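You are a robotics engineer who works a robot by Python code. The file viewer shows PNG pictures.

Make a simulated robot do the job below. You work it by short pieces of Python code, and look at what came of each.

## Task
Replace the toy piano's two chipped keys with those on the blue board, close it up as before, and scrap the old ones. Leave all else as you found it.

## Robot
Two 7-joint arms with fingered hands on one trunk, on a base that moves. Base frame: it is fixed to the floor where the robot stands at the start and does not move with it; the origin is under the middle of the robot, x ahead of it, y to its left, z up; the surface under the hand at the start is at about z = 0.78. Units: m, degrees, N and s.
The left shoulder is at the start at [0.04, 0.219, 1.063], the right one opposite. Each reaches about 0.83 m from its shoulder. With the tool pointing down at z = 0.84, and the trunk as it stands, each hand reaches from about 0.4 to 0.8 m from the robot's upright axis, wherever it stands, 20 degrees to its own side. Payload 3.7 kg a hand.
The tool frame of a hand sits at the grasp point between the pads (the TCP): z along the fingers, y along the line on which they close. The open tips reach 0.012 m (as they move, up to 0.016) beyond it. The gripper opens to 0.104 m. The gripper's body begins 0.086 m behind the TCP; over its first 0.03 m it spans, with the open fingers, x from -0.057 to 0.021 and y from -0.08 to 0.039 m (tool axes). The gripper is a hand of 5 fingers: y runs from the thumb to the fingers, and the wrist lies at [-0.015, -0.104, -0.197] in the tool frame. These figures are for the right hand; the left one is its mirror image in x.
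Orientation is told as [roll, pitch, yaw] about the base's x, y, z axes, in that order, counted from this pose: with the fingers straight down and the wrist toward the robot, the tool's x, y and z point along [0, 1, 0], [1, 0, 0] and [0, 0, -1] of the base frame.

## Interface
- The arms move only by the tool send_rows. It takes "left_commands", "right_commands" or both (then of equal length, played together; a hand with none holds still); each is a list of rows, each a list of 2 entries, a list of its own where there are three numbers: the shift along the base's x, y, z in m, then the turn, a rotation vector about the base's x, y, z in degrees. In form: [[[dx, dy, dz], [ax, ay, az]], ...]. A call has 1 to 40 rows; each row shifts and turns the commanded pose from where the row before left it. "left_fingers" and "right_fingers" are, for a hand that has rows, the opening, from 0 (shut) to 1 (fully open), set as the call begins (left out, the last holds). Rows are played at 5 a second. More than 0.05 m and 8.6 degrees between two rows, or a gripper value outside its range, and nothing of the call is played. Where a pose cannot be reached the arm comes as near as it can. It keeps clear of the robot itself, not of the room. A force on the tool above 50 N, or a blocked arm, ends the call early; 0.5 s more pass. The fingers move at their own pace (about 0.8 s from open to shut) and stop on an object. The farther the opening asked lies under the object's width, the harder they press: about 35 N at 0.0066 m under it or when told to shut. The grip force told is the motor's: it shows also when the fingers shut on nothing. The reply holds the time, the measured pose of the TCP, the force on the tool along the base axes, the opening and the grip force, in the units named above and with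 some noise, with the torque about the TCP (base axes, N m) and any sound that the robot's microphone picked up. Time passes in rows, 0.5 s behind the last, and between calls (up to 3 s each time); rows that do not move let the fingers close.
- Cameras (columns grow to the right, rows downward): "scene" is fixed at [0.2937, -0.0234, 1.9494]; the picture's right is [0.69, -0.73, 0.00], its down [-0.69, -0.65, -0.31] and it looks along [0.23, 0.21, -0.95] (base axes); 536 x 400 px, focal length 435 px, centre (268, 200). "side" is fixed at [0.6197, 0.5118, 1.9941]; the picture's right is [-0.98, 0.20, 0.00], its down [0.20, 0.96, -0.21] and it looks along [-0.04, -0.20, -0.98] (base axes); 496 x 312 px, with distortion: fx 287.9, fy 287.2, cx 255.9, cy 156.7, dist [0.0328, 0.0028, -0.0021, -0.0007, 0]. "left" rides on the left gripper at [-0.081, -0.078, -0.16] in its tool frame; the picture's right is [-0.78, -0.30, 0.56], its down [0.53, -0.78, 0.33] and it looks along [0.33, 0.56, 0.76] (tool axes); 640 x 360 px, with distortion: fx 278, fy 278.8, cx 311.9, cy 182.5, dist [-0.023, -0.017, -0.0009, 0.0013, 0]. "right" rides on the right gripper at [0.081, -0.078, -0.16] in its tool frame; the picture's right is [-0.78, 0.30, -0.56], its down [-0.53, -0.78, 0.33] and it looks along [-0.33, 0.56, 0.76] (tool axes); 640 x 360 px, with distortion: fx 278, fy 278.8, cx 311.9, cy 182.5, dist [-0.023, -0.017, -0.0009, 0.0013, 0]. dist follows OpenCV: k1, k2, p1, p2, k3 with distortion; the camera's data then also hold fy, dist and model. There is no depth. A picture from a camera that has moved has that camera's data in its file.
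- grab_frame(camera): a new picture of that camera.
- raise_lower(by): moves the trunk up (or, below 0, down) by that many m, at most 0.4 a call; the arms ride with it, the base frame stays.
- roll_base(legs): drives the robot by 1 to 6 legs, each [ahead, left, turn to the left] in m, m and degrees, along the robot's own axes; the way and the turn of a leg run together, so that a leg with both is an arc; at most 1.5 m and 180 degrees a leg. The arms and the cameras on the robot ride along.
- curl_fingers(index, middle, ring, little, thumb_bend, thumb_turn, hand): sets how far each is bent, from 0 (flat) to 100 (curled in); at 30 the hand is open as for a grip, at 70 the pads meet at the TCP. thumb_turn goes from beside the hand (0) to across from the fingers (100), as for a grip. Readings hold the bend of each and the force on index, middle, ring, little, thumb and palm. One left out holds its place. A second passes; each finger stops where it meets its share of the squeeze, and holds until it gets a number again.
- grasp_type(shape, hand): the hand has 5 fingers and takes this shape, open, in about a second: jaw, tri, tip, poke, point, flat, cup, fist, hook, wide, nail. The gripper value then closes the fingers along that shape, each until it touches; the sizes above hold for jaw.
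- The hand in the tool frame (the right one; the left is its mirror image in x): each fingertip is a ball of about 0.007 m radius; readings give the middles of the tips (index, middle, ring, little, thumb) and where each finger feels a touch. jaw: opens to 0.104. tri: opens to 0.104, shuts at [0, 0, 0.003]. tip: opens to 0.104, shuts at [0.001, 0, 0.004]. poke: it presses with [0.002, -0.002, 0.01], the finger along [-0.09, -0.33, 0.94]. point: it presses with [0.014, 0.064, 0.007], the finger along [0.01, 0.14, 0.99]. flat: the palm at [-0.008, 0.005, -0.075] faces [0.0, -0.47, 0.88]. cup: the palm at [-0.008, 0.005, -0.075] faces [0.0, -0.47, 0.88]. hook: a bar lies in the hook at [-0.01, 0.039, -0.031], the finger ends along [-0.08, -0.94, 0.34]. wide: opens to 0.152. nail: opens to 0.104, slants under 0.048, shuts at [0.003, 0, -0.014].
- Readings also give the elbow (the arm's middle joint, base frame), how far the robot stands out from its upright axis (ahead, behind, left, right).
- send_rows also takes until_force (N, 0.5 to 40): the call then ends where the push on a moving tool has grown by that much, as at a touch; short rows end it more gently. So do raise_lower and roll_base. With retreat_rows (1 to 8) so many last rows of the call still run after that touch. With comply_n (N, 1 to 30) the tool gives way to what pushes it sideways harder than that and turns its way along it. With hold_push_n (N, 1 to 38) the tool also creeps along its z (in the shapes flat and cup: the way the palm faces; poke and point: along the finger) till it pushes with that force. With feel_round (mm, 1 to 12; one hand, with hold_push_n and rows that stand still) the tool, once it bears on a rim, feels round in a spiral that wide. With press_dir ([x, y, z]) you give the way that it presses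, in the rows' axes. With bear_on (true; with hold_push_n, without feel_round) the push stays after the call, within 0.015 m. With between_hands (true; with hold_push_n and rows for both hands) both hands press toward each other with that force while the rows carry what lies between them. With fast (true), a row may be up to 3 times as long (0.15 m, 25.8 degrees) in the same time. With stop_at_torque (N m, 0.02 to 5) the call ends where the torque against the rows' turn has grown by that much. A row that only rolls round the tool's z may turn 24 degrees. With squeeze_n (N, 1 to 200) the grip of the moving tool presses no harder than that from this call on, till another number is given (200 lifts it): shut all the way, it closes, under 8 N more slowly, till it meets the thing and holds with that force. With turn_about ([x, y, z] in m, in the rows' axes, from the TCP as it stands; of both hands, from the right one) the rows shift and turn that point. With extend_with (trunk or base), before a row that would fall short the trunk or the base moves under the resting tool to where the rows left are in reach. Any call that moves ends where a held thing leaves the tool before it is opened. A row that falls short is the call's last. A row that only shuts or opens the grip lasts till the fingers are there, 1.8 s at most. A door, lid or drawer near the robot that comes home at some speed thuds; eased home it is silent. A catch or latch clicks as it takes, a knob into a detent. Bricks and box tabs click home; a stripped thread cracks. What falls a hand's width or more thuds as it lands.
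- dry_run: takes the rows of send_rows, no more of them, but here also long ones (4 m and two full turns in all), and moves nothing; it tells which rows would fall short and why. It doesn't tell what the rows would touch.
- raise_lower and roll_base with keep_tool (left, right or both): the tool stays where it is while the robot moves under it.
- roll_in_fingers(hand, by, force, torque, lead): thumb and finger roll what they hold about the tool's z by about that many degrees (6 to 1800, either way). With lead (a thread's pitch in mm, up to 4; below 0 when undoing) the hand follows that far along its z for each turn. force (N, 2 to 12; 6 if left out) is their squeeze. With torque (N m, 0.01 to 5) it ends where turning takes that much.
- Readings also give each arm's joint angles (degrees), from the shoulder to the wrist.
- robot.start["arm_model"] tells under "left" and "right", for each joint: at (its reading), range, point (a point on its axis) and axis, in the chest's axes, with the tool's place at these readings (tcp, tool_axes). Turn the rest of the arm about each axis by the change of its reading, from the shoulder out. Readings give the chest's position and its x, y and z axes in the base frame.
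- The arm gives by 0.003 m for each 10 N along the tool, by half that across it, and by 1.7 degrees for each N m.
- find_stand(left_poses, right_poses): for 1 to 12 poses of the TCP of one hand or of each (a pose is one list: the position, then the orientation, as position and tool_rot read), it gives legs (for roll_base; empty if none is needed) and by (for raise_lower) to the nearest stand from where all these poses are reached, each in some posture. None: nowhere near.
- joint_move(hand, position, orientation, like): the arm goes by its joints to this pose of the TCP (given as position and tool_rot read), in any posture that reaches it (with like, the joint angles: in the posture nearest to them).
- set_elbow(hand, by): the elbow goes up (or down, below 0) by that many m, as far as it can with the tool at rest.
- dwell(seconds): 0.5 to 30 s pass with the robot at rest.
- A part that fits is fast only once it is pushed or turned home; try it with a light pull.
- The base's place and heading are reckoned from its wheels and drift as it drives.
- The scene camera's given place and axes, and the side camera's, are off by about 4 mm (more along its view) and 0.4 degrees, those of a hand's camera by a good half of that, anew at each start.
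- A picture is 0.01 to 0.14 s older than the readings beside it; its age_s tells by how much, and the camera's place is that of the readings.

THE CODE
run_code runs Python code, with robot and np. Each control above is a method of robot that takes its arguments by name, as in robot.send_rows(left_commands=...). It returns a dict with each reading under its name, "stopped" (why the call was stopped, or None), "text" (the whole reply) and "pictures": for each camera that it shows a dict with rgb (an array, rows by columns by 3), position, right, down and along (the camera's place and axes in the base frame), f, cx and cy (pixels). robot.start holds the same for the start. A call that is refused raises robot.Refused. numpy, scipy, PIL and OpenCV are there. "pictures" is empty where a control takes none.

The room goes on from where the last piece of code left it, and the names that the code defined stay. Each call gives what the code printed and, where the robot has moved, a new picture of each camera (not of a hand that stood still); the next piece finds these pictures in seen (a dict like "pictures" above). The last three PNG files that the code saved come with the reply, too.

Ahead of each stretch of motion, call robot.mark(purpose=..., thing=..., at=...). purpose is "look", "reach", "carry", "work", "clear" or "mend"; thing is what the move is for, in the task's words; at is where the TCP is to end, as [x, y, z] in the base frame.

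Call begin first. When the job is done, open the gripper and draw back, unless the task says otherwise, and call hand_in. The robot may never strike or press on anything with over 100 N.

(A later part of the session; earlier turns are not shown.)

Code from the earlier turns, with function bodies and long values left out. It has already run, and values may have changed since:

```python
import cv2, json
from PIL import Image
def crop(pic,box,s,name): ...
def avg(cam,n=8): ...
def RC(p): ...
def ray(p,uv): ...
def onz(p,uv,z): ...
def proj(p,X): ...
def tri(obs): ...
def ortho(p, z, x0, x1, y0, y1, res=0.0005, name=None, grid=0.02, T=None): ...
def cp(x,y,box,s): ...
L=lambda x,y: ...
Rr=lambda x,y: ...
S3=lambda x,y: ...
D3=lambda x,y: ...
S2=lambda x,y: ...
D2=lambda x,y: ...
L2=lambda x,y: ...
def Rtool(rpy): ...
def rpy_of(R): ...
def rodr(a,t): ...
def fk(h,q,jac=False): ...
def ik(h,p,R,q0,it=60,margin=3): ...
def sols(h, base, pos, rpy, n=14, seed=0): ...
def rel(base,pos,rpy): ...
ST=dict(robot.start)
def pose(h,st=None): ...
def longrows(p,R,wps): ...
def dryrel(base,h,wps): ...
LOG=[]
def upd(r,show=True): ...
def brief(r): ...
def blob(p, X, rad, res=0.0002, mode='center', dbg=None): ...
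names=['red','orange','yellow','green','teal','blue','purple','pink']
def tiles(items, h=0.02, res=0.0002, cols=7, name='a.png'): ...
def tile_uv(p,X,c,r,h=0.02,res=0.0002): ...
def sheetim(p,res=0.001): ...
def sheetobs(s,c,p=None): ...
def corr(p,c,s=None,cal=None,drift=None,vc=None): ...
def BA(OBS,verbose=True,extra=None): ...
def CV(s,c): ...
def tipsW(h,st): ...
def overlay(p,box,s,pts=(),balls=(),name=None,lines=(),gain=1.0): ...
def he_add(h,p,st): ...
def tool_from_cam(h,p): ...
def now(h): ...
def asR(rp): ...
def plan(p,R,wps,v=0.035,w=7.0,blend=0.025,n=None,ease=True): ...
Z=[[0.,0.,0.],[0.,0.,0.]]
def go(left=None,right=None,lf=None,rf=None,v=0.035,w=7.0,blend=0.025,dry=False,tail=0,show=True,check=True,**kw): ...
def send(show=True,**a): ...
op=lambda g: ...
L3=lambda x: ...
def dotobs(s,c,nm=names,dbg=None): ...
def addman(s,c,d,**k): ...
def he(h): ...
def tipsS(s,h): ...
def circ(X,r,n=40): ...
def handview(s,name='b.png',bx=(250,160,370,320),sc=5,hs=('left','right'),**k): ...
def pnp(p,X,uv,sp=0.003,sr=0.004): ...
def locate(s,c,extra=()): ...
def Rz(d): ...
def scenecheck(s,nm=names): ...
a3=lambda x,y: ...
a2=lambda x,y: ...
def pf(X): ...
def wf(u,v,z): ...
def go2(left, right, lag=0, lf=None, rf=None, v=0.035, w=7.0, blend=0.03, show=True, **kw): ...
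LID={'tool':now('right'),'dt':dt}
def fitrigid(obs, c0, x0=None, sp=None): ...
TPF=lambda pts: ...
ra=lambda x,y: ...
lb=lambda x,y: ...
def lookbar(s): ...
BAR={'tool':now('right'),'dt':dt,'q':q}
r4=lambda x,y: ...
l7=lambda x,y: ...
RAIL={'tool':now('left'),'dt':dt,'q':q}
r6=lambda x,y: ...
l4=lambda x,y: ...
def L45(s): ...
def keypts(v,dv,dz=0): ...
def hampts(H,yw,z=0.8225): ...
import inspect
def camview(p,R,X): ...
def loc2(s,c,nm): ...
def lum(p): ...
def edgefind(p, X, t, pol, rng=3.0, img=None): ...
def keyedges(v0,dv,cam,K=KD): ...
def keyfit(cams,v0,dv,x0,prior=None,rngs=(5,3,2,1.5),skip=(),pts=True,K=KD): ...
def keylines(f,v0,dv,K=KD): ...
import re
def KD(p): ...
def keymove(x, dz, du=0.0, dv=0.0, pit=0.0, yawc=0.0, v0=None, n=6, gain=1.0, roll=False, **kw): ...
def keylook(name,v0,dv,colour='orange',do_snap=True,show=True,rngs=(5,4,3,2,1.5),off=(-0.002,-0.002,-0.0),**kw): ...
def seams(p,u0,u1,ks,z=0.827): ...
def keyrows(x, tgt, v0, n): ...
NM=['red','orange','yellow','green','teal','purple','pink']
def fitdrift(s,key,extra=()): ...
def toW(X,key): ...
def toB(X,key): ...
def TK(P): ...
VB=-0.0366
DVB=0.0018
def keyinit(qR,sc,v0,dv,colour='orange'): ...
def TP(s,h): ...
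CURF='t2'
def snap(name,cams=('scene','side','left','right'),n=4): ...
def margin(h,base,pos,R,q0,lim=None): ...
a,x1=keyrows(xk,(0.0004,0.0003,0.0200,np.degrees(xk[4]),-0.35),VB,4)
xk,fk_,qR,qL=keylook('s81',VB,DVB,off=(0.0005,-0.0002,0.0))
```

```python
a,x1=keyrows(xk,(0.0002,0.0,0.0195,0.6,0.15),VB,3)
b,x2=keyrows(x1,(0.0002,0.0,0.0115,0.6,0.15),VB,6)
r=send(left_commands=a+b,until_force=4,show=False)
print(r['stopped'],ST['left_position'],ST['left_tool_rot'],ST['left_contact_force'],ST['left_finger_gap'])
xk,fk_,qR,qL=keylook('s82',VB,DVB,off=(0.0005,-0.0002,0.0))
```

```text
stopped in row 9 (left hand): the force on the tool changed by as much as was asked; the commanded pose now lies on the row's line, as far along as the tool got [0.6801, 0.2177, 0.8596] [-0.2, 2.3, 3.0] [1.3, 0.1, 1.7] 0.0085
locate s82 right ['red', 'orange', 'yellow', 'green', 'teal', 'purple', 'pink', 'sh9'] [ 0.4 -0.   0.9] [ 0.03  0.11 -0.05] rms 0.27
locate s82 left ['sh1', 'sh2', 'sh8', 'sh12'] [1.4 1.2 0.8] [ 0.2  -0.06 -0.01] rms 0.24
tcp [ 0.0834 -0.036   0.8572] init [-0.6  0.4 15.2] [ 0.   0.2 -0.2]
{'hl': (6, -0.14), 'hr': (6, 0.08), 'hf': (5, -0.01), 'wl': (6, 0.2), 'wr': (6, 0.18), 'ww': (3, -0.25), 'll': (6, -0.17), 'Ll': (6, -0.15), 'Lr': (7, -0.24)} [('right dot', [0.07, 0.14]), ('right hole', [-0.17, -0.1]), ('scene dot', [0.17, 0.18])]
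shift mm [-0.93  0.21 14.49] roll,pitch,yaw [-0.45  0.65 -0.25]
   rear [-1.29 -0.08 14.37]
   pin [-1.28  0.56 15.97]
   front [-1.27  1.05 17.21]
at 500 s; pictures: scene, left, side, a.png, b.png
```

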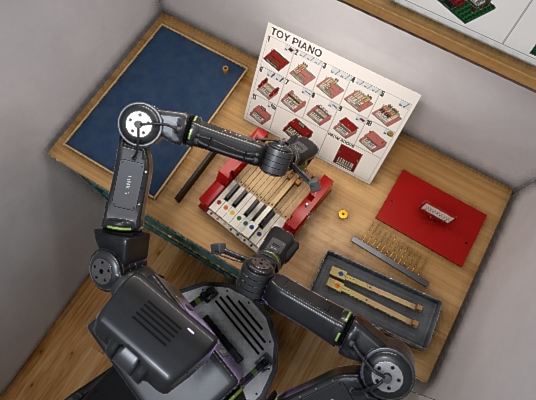

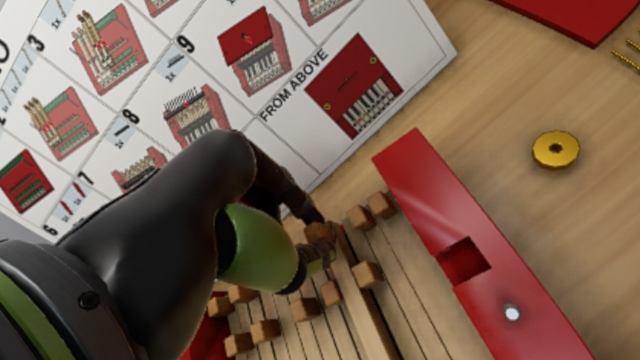

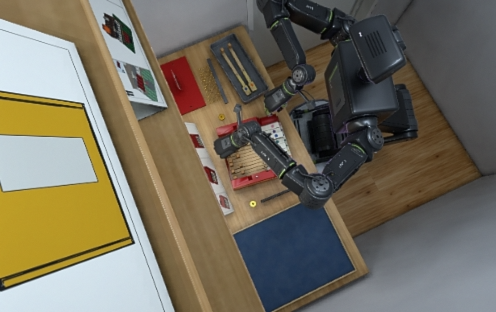

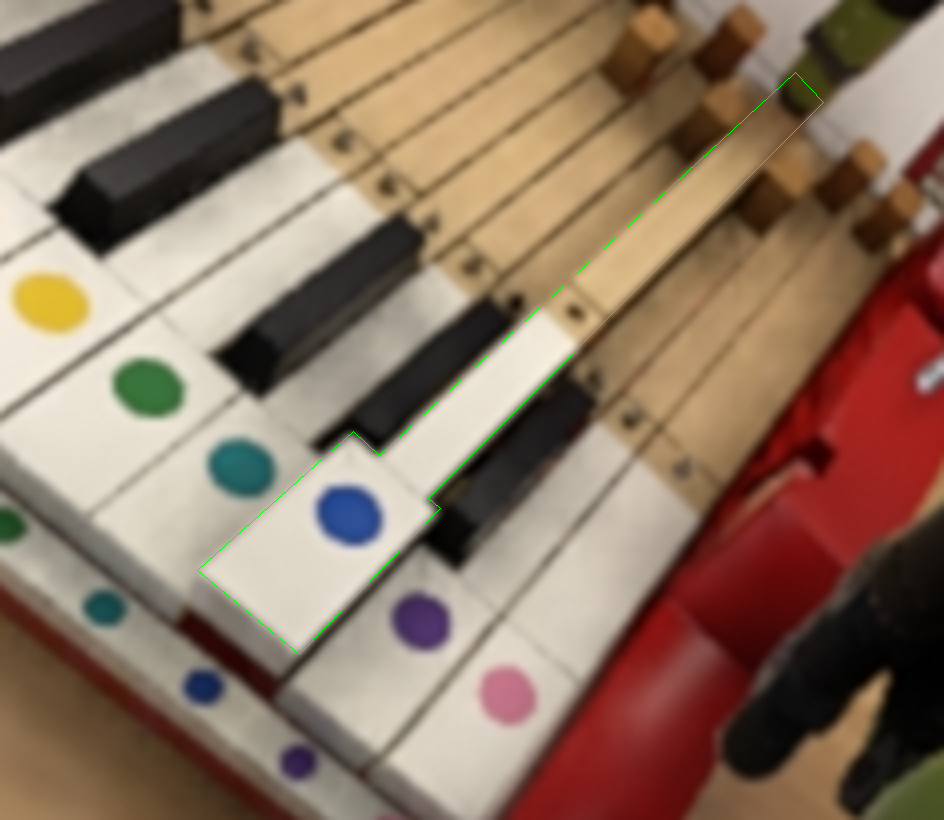

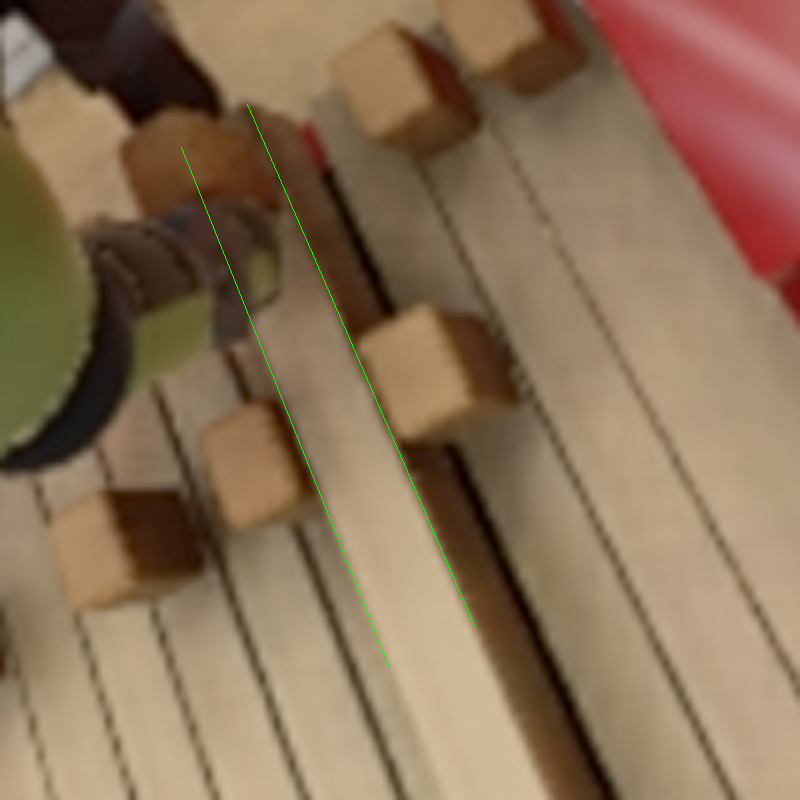

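```python
ims=[]
for s_ in ('s78','s81','s82'):
    q_,_=loc2(s_,'left',NM);ims.append(ortho(q_,0.8265,0.0,0.10,-0.075,0.0,0.00015,None,0.01,T=TPF))
Image.fromarray(np.hstack(ims)).save('a.png')
print(seams(qL,0.015,0.035,[1,2,3,4,5,8,9]),seams(qL,0.062,0.075,[1,2,3,4,5,8,9]),seams(qR,0.0,0.03,[1,2,3,4,5,8,9]))
```

```text
locate s78 left ['sh0', 'sh1', 'sh2', 'sh8', 'sh12'] [ 1.5  0.3 -1.3] [ 0.13 -0.02  0.01] rms 0.15
locate s81 left ['sh0', 'sh1', 'sh2', 'sh8', 'sh12'] [ 0.7  1.6 -0.8] [ 0.09 -0.04  0.08] rms 0.17
locate s82 left ['sh1', 'sh2', 'sh8', 'sh12'] [1.4 1.2 0.8] [ 0.2  -0.06 -0.01] rms 0.24
{1: -0.34, 2: -0.49, 3: -0.27, 4: -0.06, 5: -0.25, 8: 0.6, 9: 1.27} {1: -0.5, 2: -0.44, 3: -0.13, 4: -0.07, 5: -0.51, 8: 0.13, 9: 1.14} {1: -0.16, 2: -0.49, 3: -0.29, 4: 0.02, 5: -0.11, 8: 0.87, 9: 1.24}
at 500 s; pictures: a.png
```

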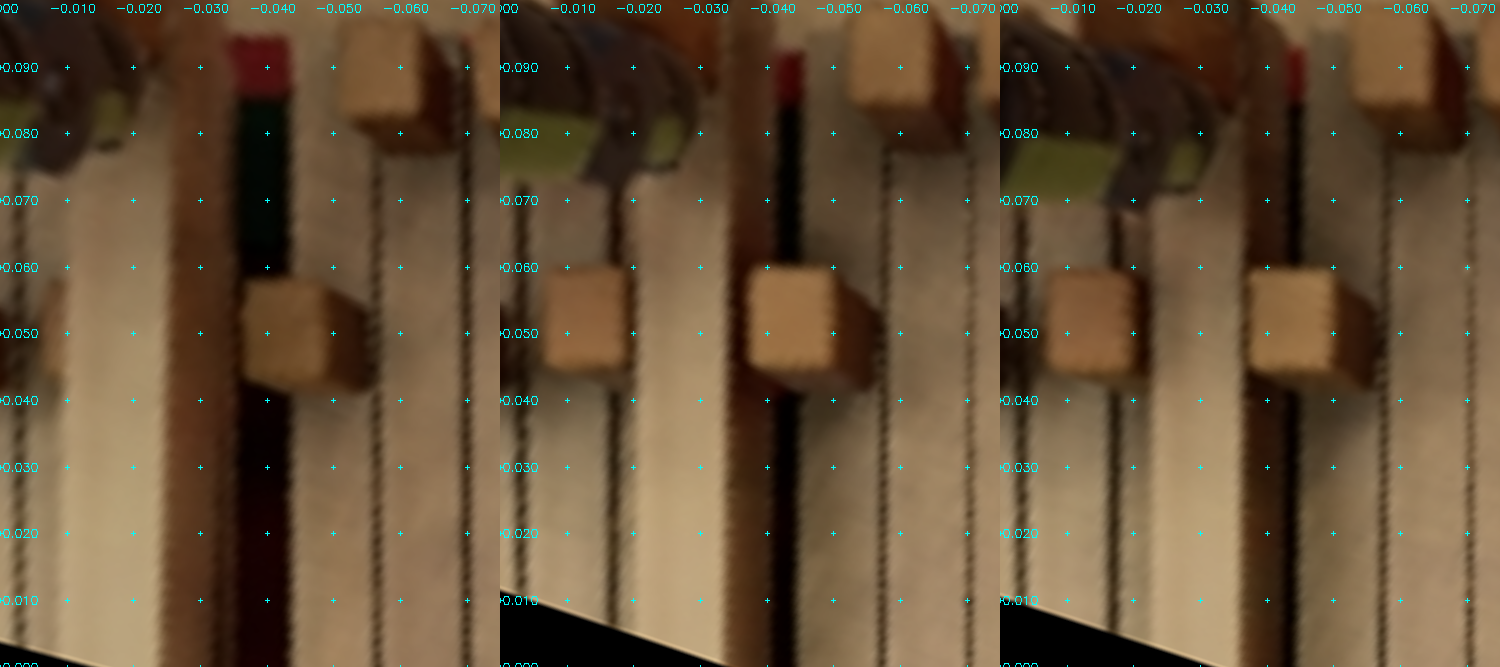

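```python
a,x1=keyrows(xk,(0.0001,-0.0013,0.0165,0.6,-0.4),VB,3)
b,x2=keyrows(x1,(0.0001,-0.0013,0.0095,0.4,-0.4),VB,6)
r=send(left_commands=a+b,until_force=5,show=False)
print(r['stopped'],ST['left_position'],ST['left_tool_rot'],ST['left_contact_force'],ST['left_finger_gap'])
xk,fk_,qR,qL=keylook('s83',VB,DVB,off=(0.0005,-0.0002,0.0))
```

```text
None [0.6817, 0.2175, 0.8543] [0.0, 1.9, 3.0] [-1.5, 0.1, 0.9] 0.0085
locate s83 right ['red', 'orange', 'yellow', 'green', 'teal', 'purple', 'pink', 'sh9'] [ 0.4 -0.   0.9] [ 0.05  0.1  -0.05] rms 0.25
locate s83 left ['sh1', 'sh2', 'sh8', 'sh12'] [ 1.6 -0.3 -0.8] [ 0.09 -0.04 -0.03] rms 0.32
tcp [ 0.0851 -0.0373  0.8511] init [ 1.1 -0.9  9.1] [ 0.  -0.5 -0.6]
{'hl': (6, -0.21), 'hr': (6, 0.04), 'hf': (5, 0.01), 'wl': (6, 0.18), 'wr': (6, 0.14), 'ww': (3, -0.15), 'll': (6, -0.12), 'Ll': (6, -0.1), 'Lr': (5, -0.16)} [('right dot', [0.07, 0.12]), ('right hole', [-0.13, -0.06]), ('scene dot', [0.19, 0.17])]
shift mm [ 0.95 -1.23  8.58] roll,pitch,yaw [-0.41 -0.14 -0.68]
   rear [ 1.02 -1.58  8.61]
   pin [1.03 0.08 8.25]
   front [1.04 1.37 7.97]
at 502 s; pictures: scene, left, side, a.png, b.png
```

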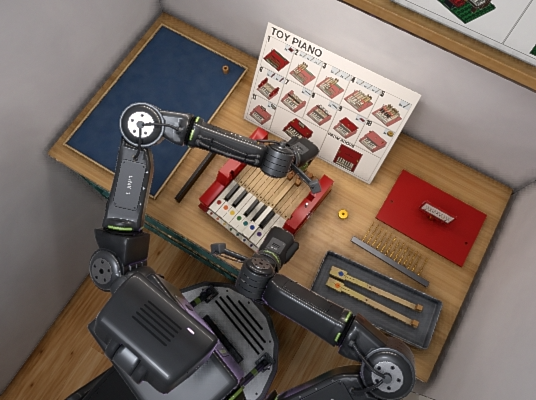

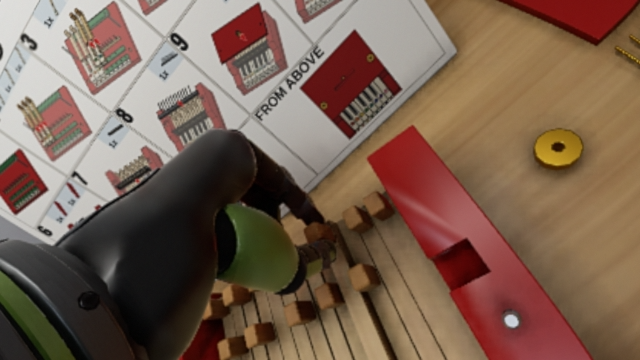

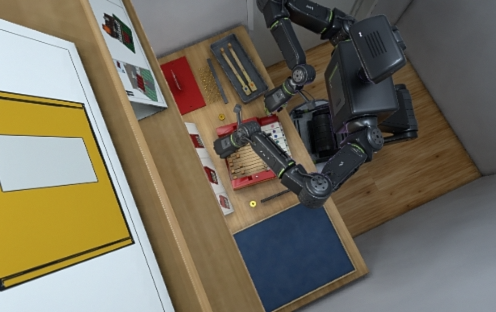

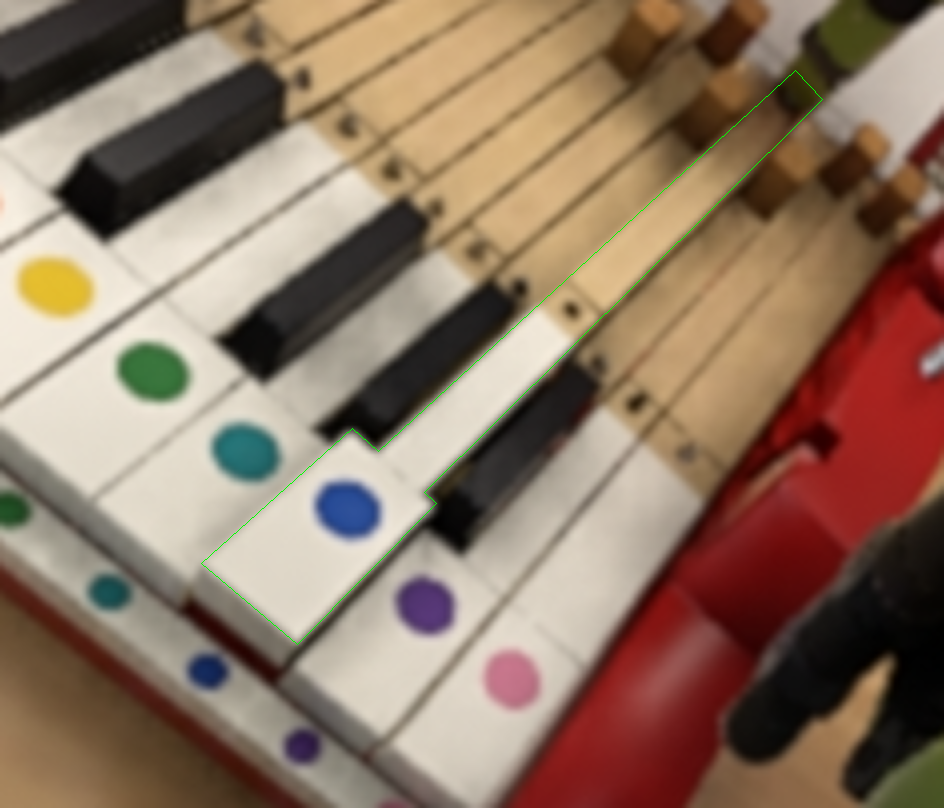

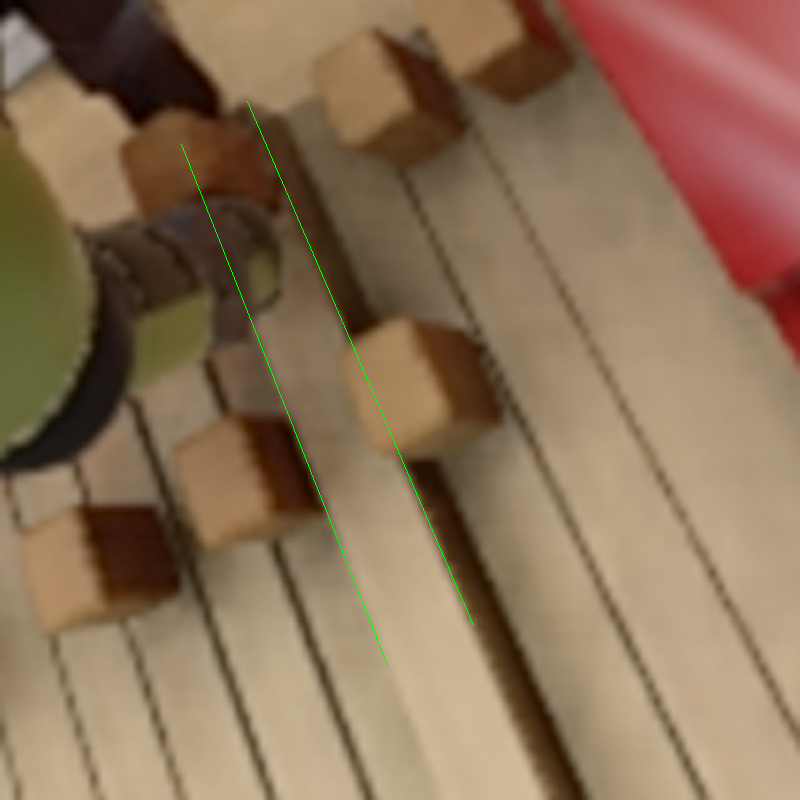

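```python
a,x1=keyrows(xk,(0.0002,-0.0001,0.0075,0.0,0.0),VB,3)
b,x2=keyrows(x1,(0.0002,-0.0001,-0.0015,0.0,0.0),VB,6)
r=send(left_commands=a+b,until_force=4.5,show=False)
print(r['stopped'],ST['left_position'],ST['left_tool_rot'],ST['left_contact_force'],ST['left_finger_gap'])
xk,fk_,qR,qL=keylook('s84',VB,DVB,off=(0.0005,-0.0002,0.0),skip=('hl','hr','Ll','Lr','ll'),rngs=(3,2,1.5))
```

```text
None [0.6823, 0.2178, 0.843] [0.1, 2.0, 3.6] [0.6, -0.7, 0.0] 0.0085
locate s84 right ['red', 'orange', 'yellow', 'green', 'teal', 'purple', 'pink', 'sh9'] [ 0.4 -0.1  0.8] [ 0.04  0.08 -0.04] rms 0.25
locate s84 left ['sh1', 'sh12'] [ 0.9  0.9 -0.3] [-0.07 -0.03  0.06] rms 0.04
tcp [ 0.085  -0.0357  0.8422] init [1.  0.7 0.2] [ 0. -0. -0.]
{'hf': (5, 0.05), 'wl': (6, -0.02), 'wr': (6, -0.01), 'ww': (3, -0.2)} [('right dot', [-0.03, 0.02]), ('right hole', [-0.16, 0.1]), ('scene dot', [0.05, 0.1])]
shift mm [ 0.75 -0.04 -0.71] roll,pitch,yaw [-0.08  0.41 -0.21]
   rear [ 0.53 -0.12 -0.79]
   pin [0.53 0.4  0.22]
   front [0.54 0.81 1.01]
at 504 s; pictures: scene, left, side, a.png, b.png
```

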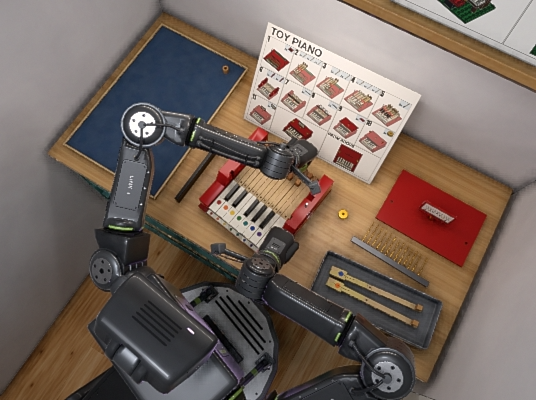

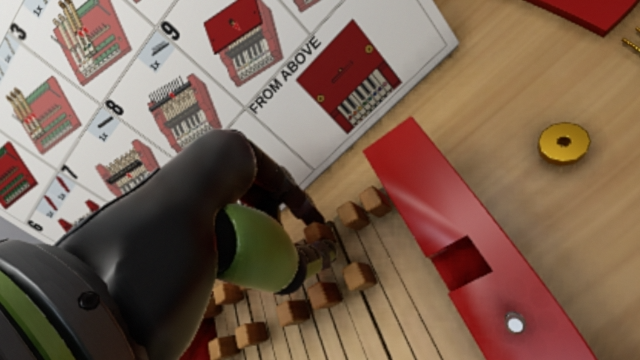

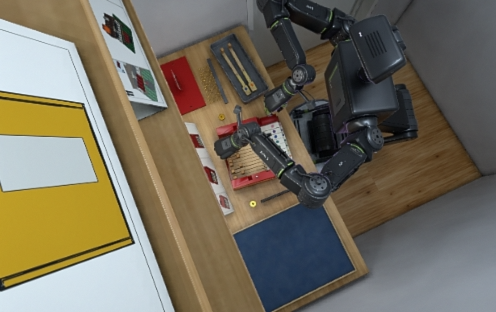

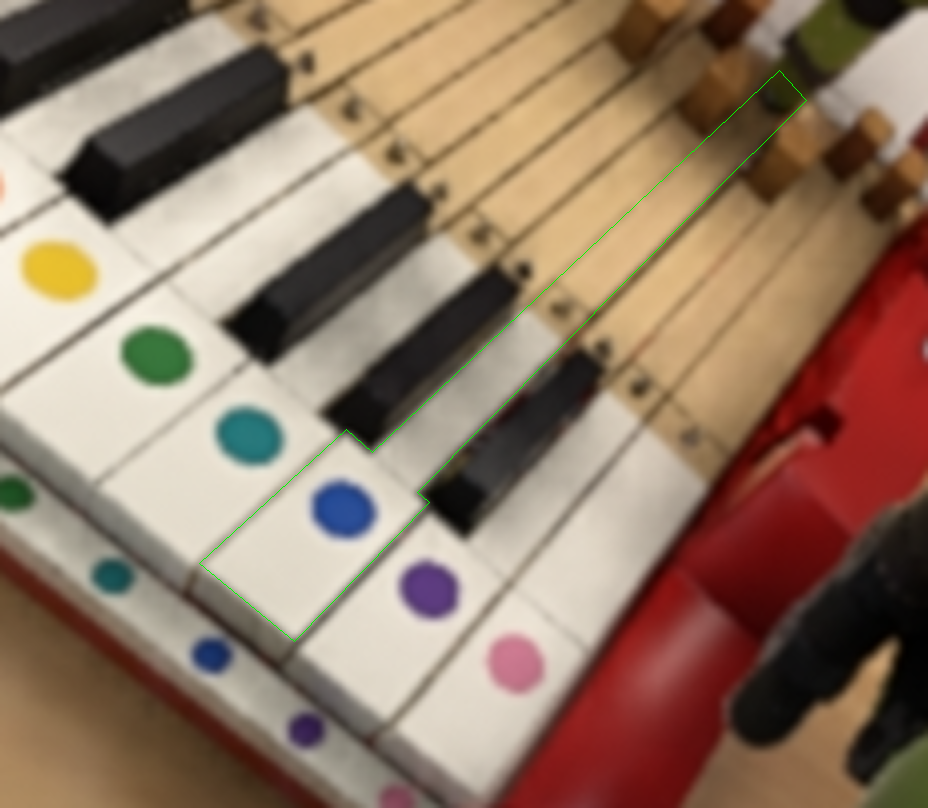

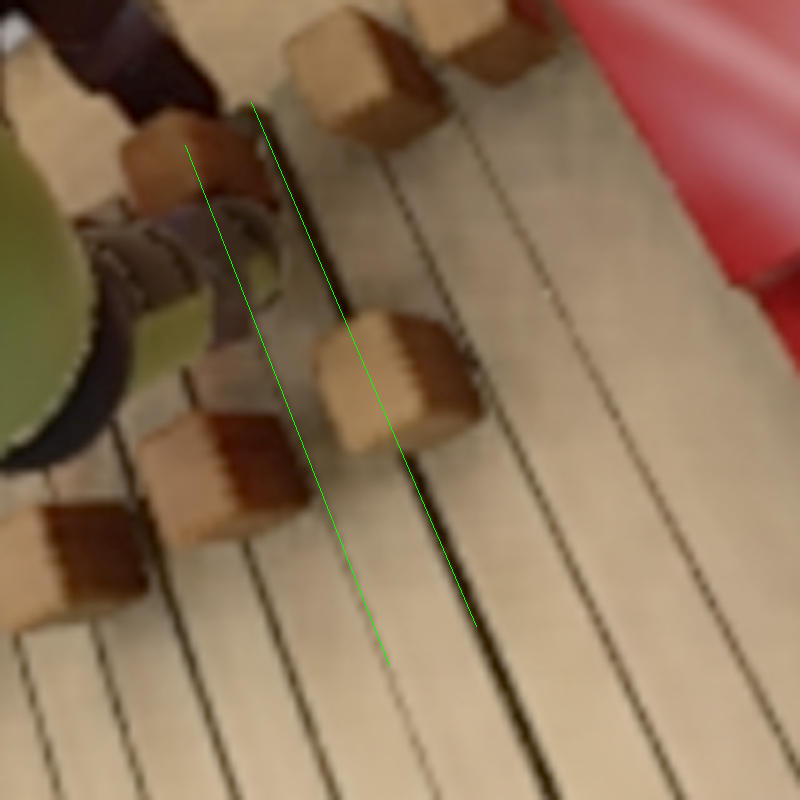

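```python
for t in LOG:
    m=re.search(r'left_position: (.*)',t)
    if m:
        p_=np.array(eval(m.group(1)))
        if np.linalg.norm(p_-[0.545,0.243,0.86])<0.006 or np.linalg.norm(p_-[0.486,0.433,0.807])<0.006:
            print(re.search(r'clock: (\S+)',t).group(1),p_,re.search(r'left_tool_rot: (.*)',t).group(1),re.search(r'left_joint angles: (.*)',t).group(1),re.search(r'left_finger_gap: (.*)',t).group(1),re.search(r'left_finger forces: (.*)',t).group(1),(re.search(r'left_touch: (.*)',t) or [0,''])[1])
print(ST['left_joint angles'])
pr_,Rr_=RAIL['place']
sc=CV('s84','scene');sd=CV('s84','side')
Image.fromarray(np.hstack([ortho(c_,0.814,0.36,0.62,0.38,0.49,0.0003,None,0.02) for c_ in(sc,sd,CV('s71','scene'),CV('s71','side'))])).save('a.png')
pL,RL=now('left')
P1=[(pL+[0,0,0.075],RL),(pr_+[0,0,0.11],Rtool([0,0,-80.4])),(pr_,Rtool([0,0,-80.4])),(pr_+[0,0,0.13],Rtool([0,0,-80.4])),(wf(-0.049,0,0.93),Rtool([0,0,5])),(wf(-0.049,0,0.861),Rtool([0,0,5]))]
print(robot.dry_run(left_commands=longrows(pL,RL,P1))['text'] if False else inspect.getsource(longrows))
```

```text
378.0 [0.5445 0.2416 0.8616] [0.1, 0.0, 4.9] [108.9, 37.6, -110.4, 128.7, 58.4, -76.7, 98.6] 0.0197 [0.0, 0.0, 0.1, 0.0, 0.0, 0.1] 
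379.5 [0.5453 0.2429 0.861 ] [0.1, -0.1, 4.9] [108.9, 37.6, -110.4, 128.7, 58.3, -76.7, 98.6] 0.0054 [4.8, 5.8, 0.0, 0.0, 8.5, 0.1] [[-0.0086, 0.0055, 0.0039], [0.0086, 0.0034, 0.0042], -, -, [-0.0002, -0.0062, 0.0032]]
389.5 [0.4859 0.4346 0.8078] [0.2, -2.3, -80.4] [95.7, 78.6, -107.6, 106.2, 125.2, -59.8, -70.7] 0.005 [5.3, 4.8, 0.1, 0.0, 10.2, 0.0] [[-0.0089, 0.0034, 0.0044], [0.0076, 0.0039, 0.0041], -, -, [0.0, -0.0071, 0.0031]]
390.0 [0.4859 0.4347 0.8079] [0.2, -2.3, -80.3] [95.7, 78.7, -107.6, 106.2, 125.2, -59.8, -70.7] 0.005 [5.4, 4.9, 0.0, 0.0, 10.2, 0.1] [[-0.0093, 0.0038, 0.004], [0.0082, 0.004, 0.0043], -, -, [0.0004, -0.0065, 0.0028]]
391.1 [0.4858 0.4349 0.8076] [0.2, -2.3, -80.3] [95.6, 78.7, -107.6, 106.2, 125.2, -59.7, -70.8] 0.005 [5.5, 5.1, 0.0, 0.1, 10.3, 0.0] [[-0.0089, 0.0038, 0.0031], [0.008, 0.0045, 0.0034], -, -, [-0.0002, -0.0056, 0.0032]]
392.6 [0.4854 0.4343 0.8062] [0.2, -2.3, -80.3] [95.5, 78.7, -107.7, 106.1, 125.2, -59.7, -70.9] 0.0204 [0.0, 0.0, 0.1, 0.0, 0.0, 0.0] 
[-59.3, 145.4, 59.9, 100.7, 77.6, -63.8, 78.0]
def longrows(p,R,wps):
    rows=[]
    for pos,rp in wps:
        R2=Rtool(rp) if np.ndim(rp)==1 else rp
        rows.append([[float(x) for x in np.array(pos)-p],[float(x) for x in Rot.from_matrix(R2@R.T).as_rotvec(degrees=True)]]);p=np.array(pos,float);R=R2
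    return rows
at 504 s; pictures: a.png
```

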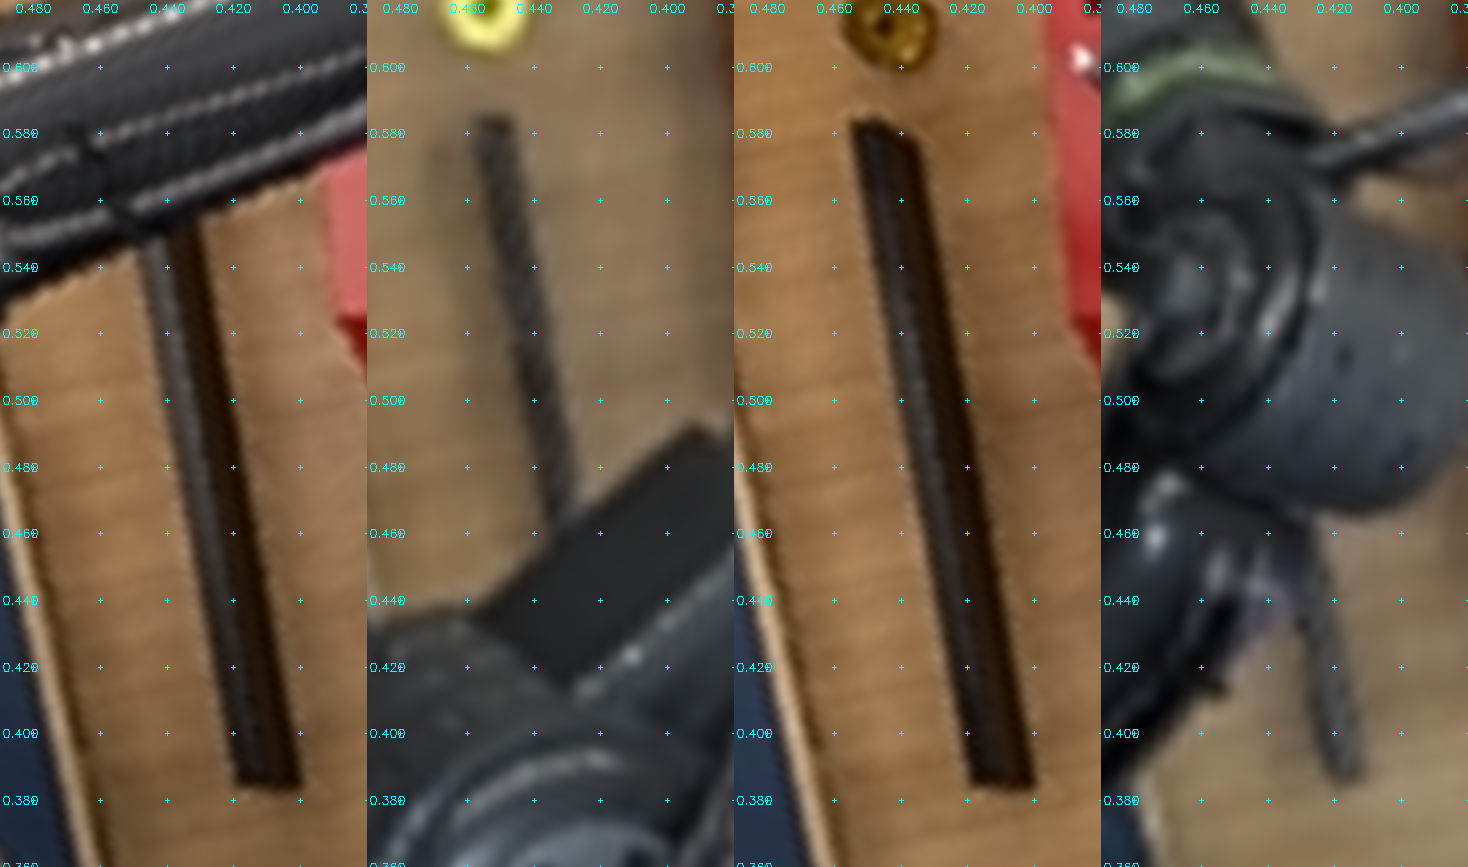

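```python
rows=longrows(pL,RL,P1)
for k in (2,3,4,5,6):
    print(k,robot.dry_run(left_commands=rows[:k])['text'].split('\n')[0])
q0=np.array(ST['left_joint angles']);B_=(0.1172,0.1116,-5.4,0.983)
for nm,p_,R_,qq in (('ins',wf(-0.049,0,0.861),Rtool([0,0,5]),q0),('ins',wf(-0.049,0,0.93),Rtool([0,0,5]),q0),('pick',pr_,Rtool([0,0,-80.4]),np.array([-50,100,50,106,125,-60,-70.]))):
    m,q,e=margin('left',B_,p_,R_,qq);print(nm,round(m,1),q.round(),e)
```

```text
2 every row is in reach
3 every row is in reach
4 every row is in reach
5 every row is in reach
6 every row is in reach
ins 11.4 [-46. 134.  58. 133.  75. -73.  97.] 1.3226564288260079e-08
ins 15.0 [-45. 132.  70. 127.  86. -82.  87.] 5.260594737599433e-08
pick 15.0 [-43.  86.  49. 112. 120. -76. -58.] 4.576894419017208e-10
at 504 s; pictures: scene, side
```

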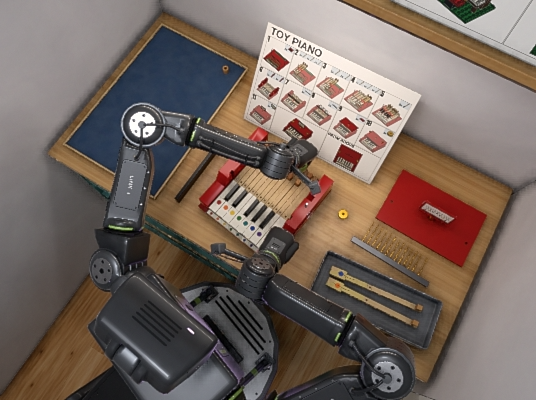

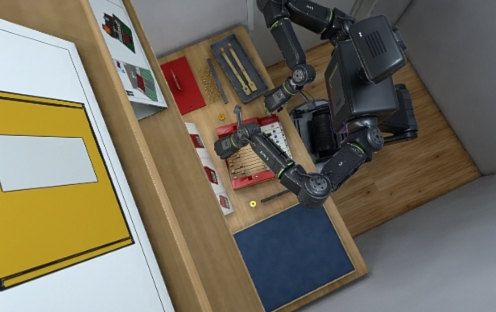

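```python
qr0=np.array([100,0,-95,80,-110,75,-95.])
T_=[('Lrail ins','left',wf(-0.049,0,0.861),Rtool([0,0,5]),q0),('Lrail pick','left',pr_,Rtool([0,0,-80.4]),np.array([-50,100,50,106,125,-60,-70.])),
('Rbar pick','right',*BAR['place'],np.array([90,40,-95,90,-120,60,-135.])),('Rbar ins','right',*BAR['tool'],qr0),('Rlid pick','right',*LID['place'],np.array([90,10,-90,40,-110,60,-125.])),('Rlid up','right',LID['place'][0]+[0,0,0.1],LID['place'][1],np.array([90,10,-90,40,-110,60,-125.])),('Rlid ins','right',*LID['tool'],qr0)]
for hd,cz in ((-5.4,0.983),(-5.4,1.06),(0,0.983),(3.7,0.983),(3.7,1.06)):
    print(hd,cz,[(nm,)+tuple((lambda o:(round(float(o[0]),1),int(o[1][3]),'x' if o[2]>1e-3 else ''))(margin(h,(0.1172,0.1116,hd,cz),p_,R_,qq))) for nm,h,p_,R_,qq in T_])
for t in LOG:
    m=re.search(r'right_position: (.*)',t)
    if m:
        p_=np.array(eval(m.group(1)))
        if min(np.linalg.norm(p_-X) for X in (LID['place'][0],LID['tool'][0],BAR['place'][0],BAR['tool'][0]))<0.004:
            print(re.search(r'clock: (\S+)',t).group(1),p_,re.search(r'right_tool_rot: (.*)',t).group(1),re.search(r'right_joint angles: (.*)',t).group(1),re.search(r'right_finger_gap: (.*)',t).group(1),re.search(r'right_finger forces: (.*)',t).group(1),(re.search(r'right_touch: (.*)',t) or [0,''])[1])
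```

```text
-5.4 0.983 [('Lrail ins', 11.4, 132, ''), ('Lrail pick', 15.0, 111, ''), ('Rbar pick', 15.0, 98, ''), ('Rbar ins', 13.4, 79, ''), ('Rlid pick', 2.0, 34, 'x'), ('Rlid up', 2.0, 30, 'x'), ('Rlid ins', 11.5, 70, '')]
-5.4 1.06 [('Lrail ins', 9.3, 134, ''), ('Lrail pick', 15.0, 111, ''), ('Rbar pick', 15.0, 96, ''), ('Rbar ins', 13.6, 80, ''), ('Rlid pick', 2.0, 35, 'x'), ('Rlid up', 2.0, 31, 'x'), ('Rlid ins', 12.4, 76, '')]
0 0.983 [('Lrail ins', 9.1, 128, ''), ('Lrail pick', 15.0, 108, ''), ('Rbar pick', 15.0, 103, ''), ('Rbar ins', 15.0, 84, ''), ('Rlid pick', 2.0, 43, 'x'), ('Rlid up', 2.0, 45, 'x'), ('Rlid ins', 15.0, 76, '')]
3.7 0.983 [('Lrail ins', 5.3, 125, ''), ('Lrail pick', 15.0, 105, ''), ('Rbar pick', 15.0, 107, ''), ('Rbar ins', 15.0, 88, ''), ('Rlid pick', 3.9, 47, ''), ('Rlid up', 2.0, 44, 'x'), ('Rlid ins', 15.0, 79, '')]
3.7 1.06 [('Lrail ins', 1.7, 127, ''), ('Lrail pick', 15.0, 105, ''), ('Rbar pick', 15.0, 105, ''), ('Rbar ins', 15.0, 89, ''), ('Rlid pick', 6.3, 49, ''), ('Rlid up', 2.7, 46, ''), ('Rlid ins', 15.0, 85, '')]
319.8 [0.6067 0.2491 0.9397] [0.2, 0.0, 4.7] [118.9, -1.7, -108.4, 87.8, -97.9, 70.9, -88.4] 0.0231 [0.0, 0.0, 0.0, 0.1, 0.0, 0.1] 
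321.1 [0.6079 0.2485 0.9392] [0.3, 0.0, 4.5] [118.8, -1.6, -108.5, 87.8, -98.0, 70.8, -88.3] 0.0 [6.9, 4.6, 0.0, 0.1, 8.8, 0.0] [[0.0091, 0.0029, 0.0047], [-0.0096, 0.0024, 0.0037], -, -, [0.0002, -0.0015, 0.0032]]
332.4 [ 0.841  -0.1217  0.85  ] [0.4, -0.2, 9.7] [96.8, 34.0, -107.6, 54.2, -87.4, 46.0, -162.7] 0.0 [7.2, 6.0, 0.0, 0.0, 12.9, 0.0] [[0.0081, 0.0015, 0.0043], [-0.0092, 0.003, 0.0039], -, -, [-0.0001, -0.0032, 0.0034]]
332.9 [ 0.841  -0.1217  0.85  ] [0.4, -0.2, 9.7] [96.8, 34.0, -107.6, 54.2, -87.4, 46.0, -162.7] 0.0 [7.2, 6.0, 0.0, 0.0, 12.9, 0.0] [[0.0078, 0.0022, 0.0036], [-0.0089, 0.0033, 0.0041], -, -, [0.0, -0.0029, 0.0032]]
335.5 [ 0.8393 -0.1236  0.8508] [0.4, -0.1, 9.7] [96.8, 34.1, -107.7, 54.5, -87.5, 46.0, -162.5] 0.0403 [0.0, 0.0, 0.0, 0.0, 0.0, 0.0] 
356.1 [0.6205 0.2456 0.8632] [-0.2, -6.0, 4.9] [100.0, 0.5, -102.8, 91.6, -124.2, 79.4, -82.7] 0.0173 [3.5, 0.1, 0.0, 0.1, 0.1, 0.1] [[0.0015, 0.0172, 0.0034], -, -, -, -]
357.4 [0.6207 0.2462 0.8638] [-0.3, -6.0, 4.9] [100.1, 0.4, -102.7, 91.5, -123.9, 79.4, -83.0] 0.0208 [3.5, 0.1, 0.0, 0.0, 0.0, 0.1] [[0.0015, 0.0156, 0.0021], -, -, -, -]
358.5 [0.6209 0.246  0.8639] [-0.3, -6.0, 4.9] [100.1, 0.4, -102.7, 91.5, -123.9, 79.5, -82.9] 0.0091 [19.3, 0.0, 0.1, 0.1, 16.5, 0.0] [[0.0011, 0.0094, 0.004], -, -, -, [-0.0003, -0.0079, 0.0028]]
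370.5 [ 0.6669 -0.1224  0.7928] [3.7, -2.9, 12.4] [89.7, 63.9, -103.8, 107.5, -122.8, 44.5, -128.5] 0.0072 [21.3, 0.1, 0.1, 0.1, 19.6, 0.0] [[0.0017, 0.0081, 0.0042], -, -, -, [0.0004, -0.0085, 0.0036]]
371.0 [ 0.6665 -0.1229  0.7928] [3.7, -2.9, 12.3] [89.7, 64.0, -103.8, 107.6, -122.9, 44.5, -128.5] 0.0072 [21.8, 0.0, 0.0, 0.0, 19.9, 0.1] [[0.0013, 0.0097, 0.0043], -, -, -, [0.0013, -0.0088, 0.0038]]
372.5 [ 0.6667 -0.1225  0.7932] [3.7, -3.0, 12.4] [89.6, 63.9, -103.7, 107.5, -122.9, 44.5, -128.5] 0.0204 [0.2, 0.0, 0.0, 0.0, 1.9, 0.1] [[-0.0021, 0.0169, 0.0064], -, -, -, [0.0029, -0.0222, 0.0121]]
at 504 s; pictures: none, as the robot has not moved
```

```python
pL,RL=now('left');pR,RR=now('right')
Rrail=Rtool([0,0,-80.6])
hr_=toB(np.array([0.4855,0.4305,0.885]),CURF)
LW=[(pL+[0,0,0.08],RL),([0.56,0.36,0.935],Rtool([0,0,-45])),(hr_,Rrail)]
hb_=toB(np.array([0.665,-0.124,0.845]),CURF)
RW=[([0.53,0.0,0.89],Rtool([0,-2,13])),(hb_,Rtool([0,-6,11.5]))]
robot.mark(purpose='clear',thing='new blue key, seated',at=[float(x) for x in pL+[0,0,0.08]])
r=send(left_commands=[Z]*2,left_fingers=op(0.021),show=False)
print(ST['left_finger_gap'],ST['left_finger forces'])
assert max(ST['left_finger forces'])<1
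robot.mark(purpose='reach',thing='black front rail (left hand), tine bar (right hand)',at=[0.4855,0.4305,0.807])
r=go2(LW,RW,lag=0)
r=upd(robot.grasp_type(shape='tri',hand='left'),False)
snap('s85',n=6);scenecheck('s85',names)
```

```text
0.021 [0.0, 0.0, 0.0, 0.0, 0.0, 0.1]
t 509.3 stopped: None
  left [0.4862, 0.4313, 0.8852] [0.0, 0.0, -80.4] F [0.3, -0.2, 0.3] T [0.01, -0.01, 0.05] gap 0.0206 gf 0.0 ff [0.0, 0.1, 0.1, 0.0, 0.0, 0.0] 
     q [-48.5, 90.0, 68.0, 109.4, 126.2, -85.5, -50.9] el [0.2249, 0.6391, 0.9904]
  right [0.6663, -0.1228, 0.8445] [-0.2, -5.8, 11.7] F [0.7, 0.1, -0.4] T [0.0, -0.04, 0.05] gap 0.0204 gf 0.1 ff [0.0, 0.1, 0.0, 0.0, 0.0, 0.0] 
     q [100.8, 50.0, -95.6, 102.0, -110.4, 57.2, -137.2] el [0.3308, -0.3612, 1.0211]
  > left joints allow a turn about the tool's z of: [130.0, -220.0]
  > right joints allow a turn about the tool's z of: [170.0, -20.0]
  > stops so far: 1
scene dots s85 ['red', 'orange', 'yellow', 'green', 'teal', 'blue', 'purple', 'pink'] 
 [[ 0.1  0.2  0.1  0.1 -0.2  0.9 -0.  -0.1]
 [ 0.6  0.1  0.3  0.   0.8  0.5  0.9  0.2]]
at 514 s; pictures: scene, right, left, side
```

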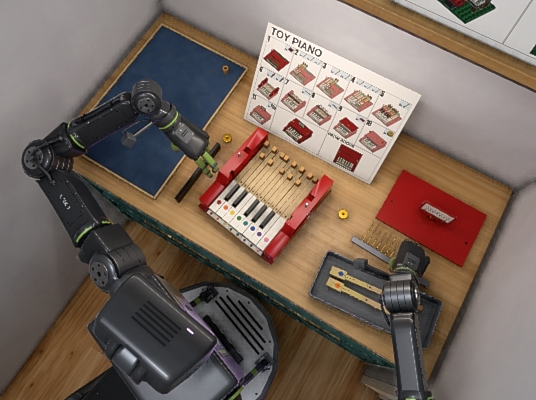

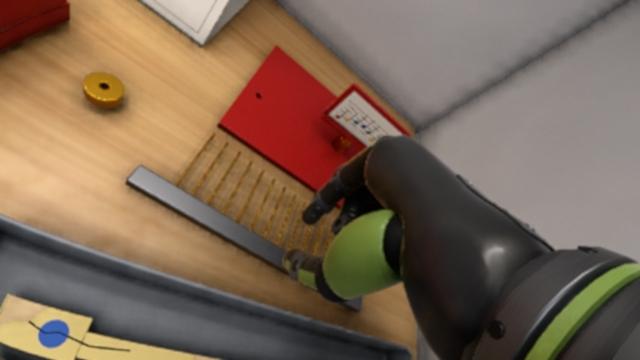

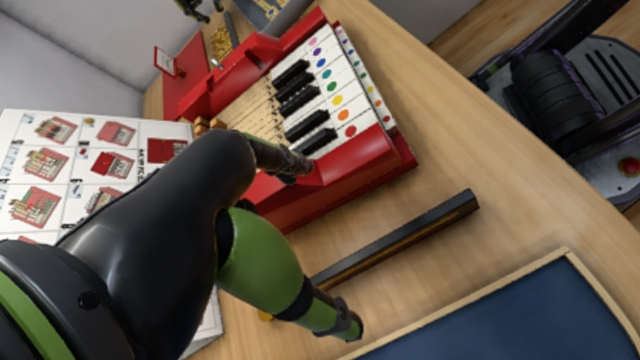

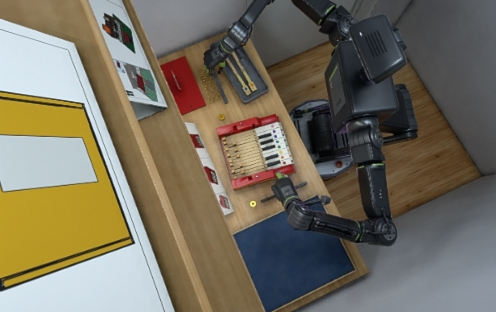

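```python
NM=names
qa,_=loc2('s69','right',['red','orange','yellow','green','teal']);qb,_=loc2('s76','right',['orange','yellow','green','teal','purple','pink']);qc,_=loc2('s78','right',['red','orange','yellow','green','pink'])
qd,_=loc2('s85','left',names);qe,_=loc2('s78','left',names);qf,_=loc2('s71','left',names);qg,_=loc2('s71','right',['purple','pink'])
def og(p,z,u0,u1,v0,v1,res=0.00012,g=0.005,gain=1.5):
    im=ortho(p,z,u0,u1,v0,v1,res,None,0,T=TPF);im=(255*(im/255.)**(1/gain)).astype(np.uint8)
    for gu in np.arange(np.ceil(u0/g-1e-6)*g,u1,g):
        r_=int(round((u1-gu)/res));cv2.putText(im,'%.0f'%(gu*1e3),(2,r_+4),0,0.4,(0,255,255),1)
        for gv in np.arange(np.ceil(v0/g-1e-6)*g,v1,g): cv2.drawMarker(im,(int(round((v1-gv)/res)),r_),(0,255,255),cv2.MARKER_CROSS,5,1)
    for gv in np.arange(np.ceil(v0/g-1e-6)*g,v1,g): cv2.putText(im,'%.0f'%(gv*1e3),(int(round((v1-gv)/res))-12,12),0,0.4,(0,255,255),1)
    return im
Image.fromarray(np.hstack([og(p_,0.868,-0.068,0.045,0.085,0.13) for p_ in (qa,qc,qd,qf)])).save('a.png')
Image.fromarray(np.hstack([og(p_,0.868,-0.068,0.045,-0.13,-0.085) for p_ in (qb,qc,qd,qe)])).save('b.png')
```

```text
locate s69 right ['red', 'orange', 'yellow', 'green', 'teal', 'sh8', 'sh9', 'sh12'] [ 0.2  0.  -1.7] [ 0.05  0.01 -0.01] rms 0.18
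locate s76 right ['orange', 'yellow', 'green', 'teal', 'purple', 'pink'] [ 0.2  0.2 -0.5] [ 0.    0.   -0.02] rms 0.17
locate s78 right ['red', 'orange', 'yellow', 'green', 'pink', 'sh9'] [0.4 0.2 0.6] [-0.    0.09 -0.07] rms 0.18
locate s85 left ['orange', 'yellow', 'green', 'teal', 'blue', 'purple', 'pink', 'sh2'] [ 0.8 -1.8 -0.2] [-0.05  0.14 -0.05] rms 0.19
locate s78 left ['sh0', 'sh1', 'sh2', 'sh8', 'sh12'] [ 1.5  0.3 -1.3] [ 0.13 -0.02  0.01] rms 0.15
locate s71 left ['sh5', 'sh10', 'sh11'] [-0.3 -0.3 -0. ] [-0.02 -0.01  0.14] rms 0.22
locate s71 right ['purple', 'pink'] [-0.8 -0.5  1.6] [0.01 0.   0.01] rms 0.17
at 514 s; pictures: a.png, b.png
```

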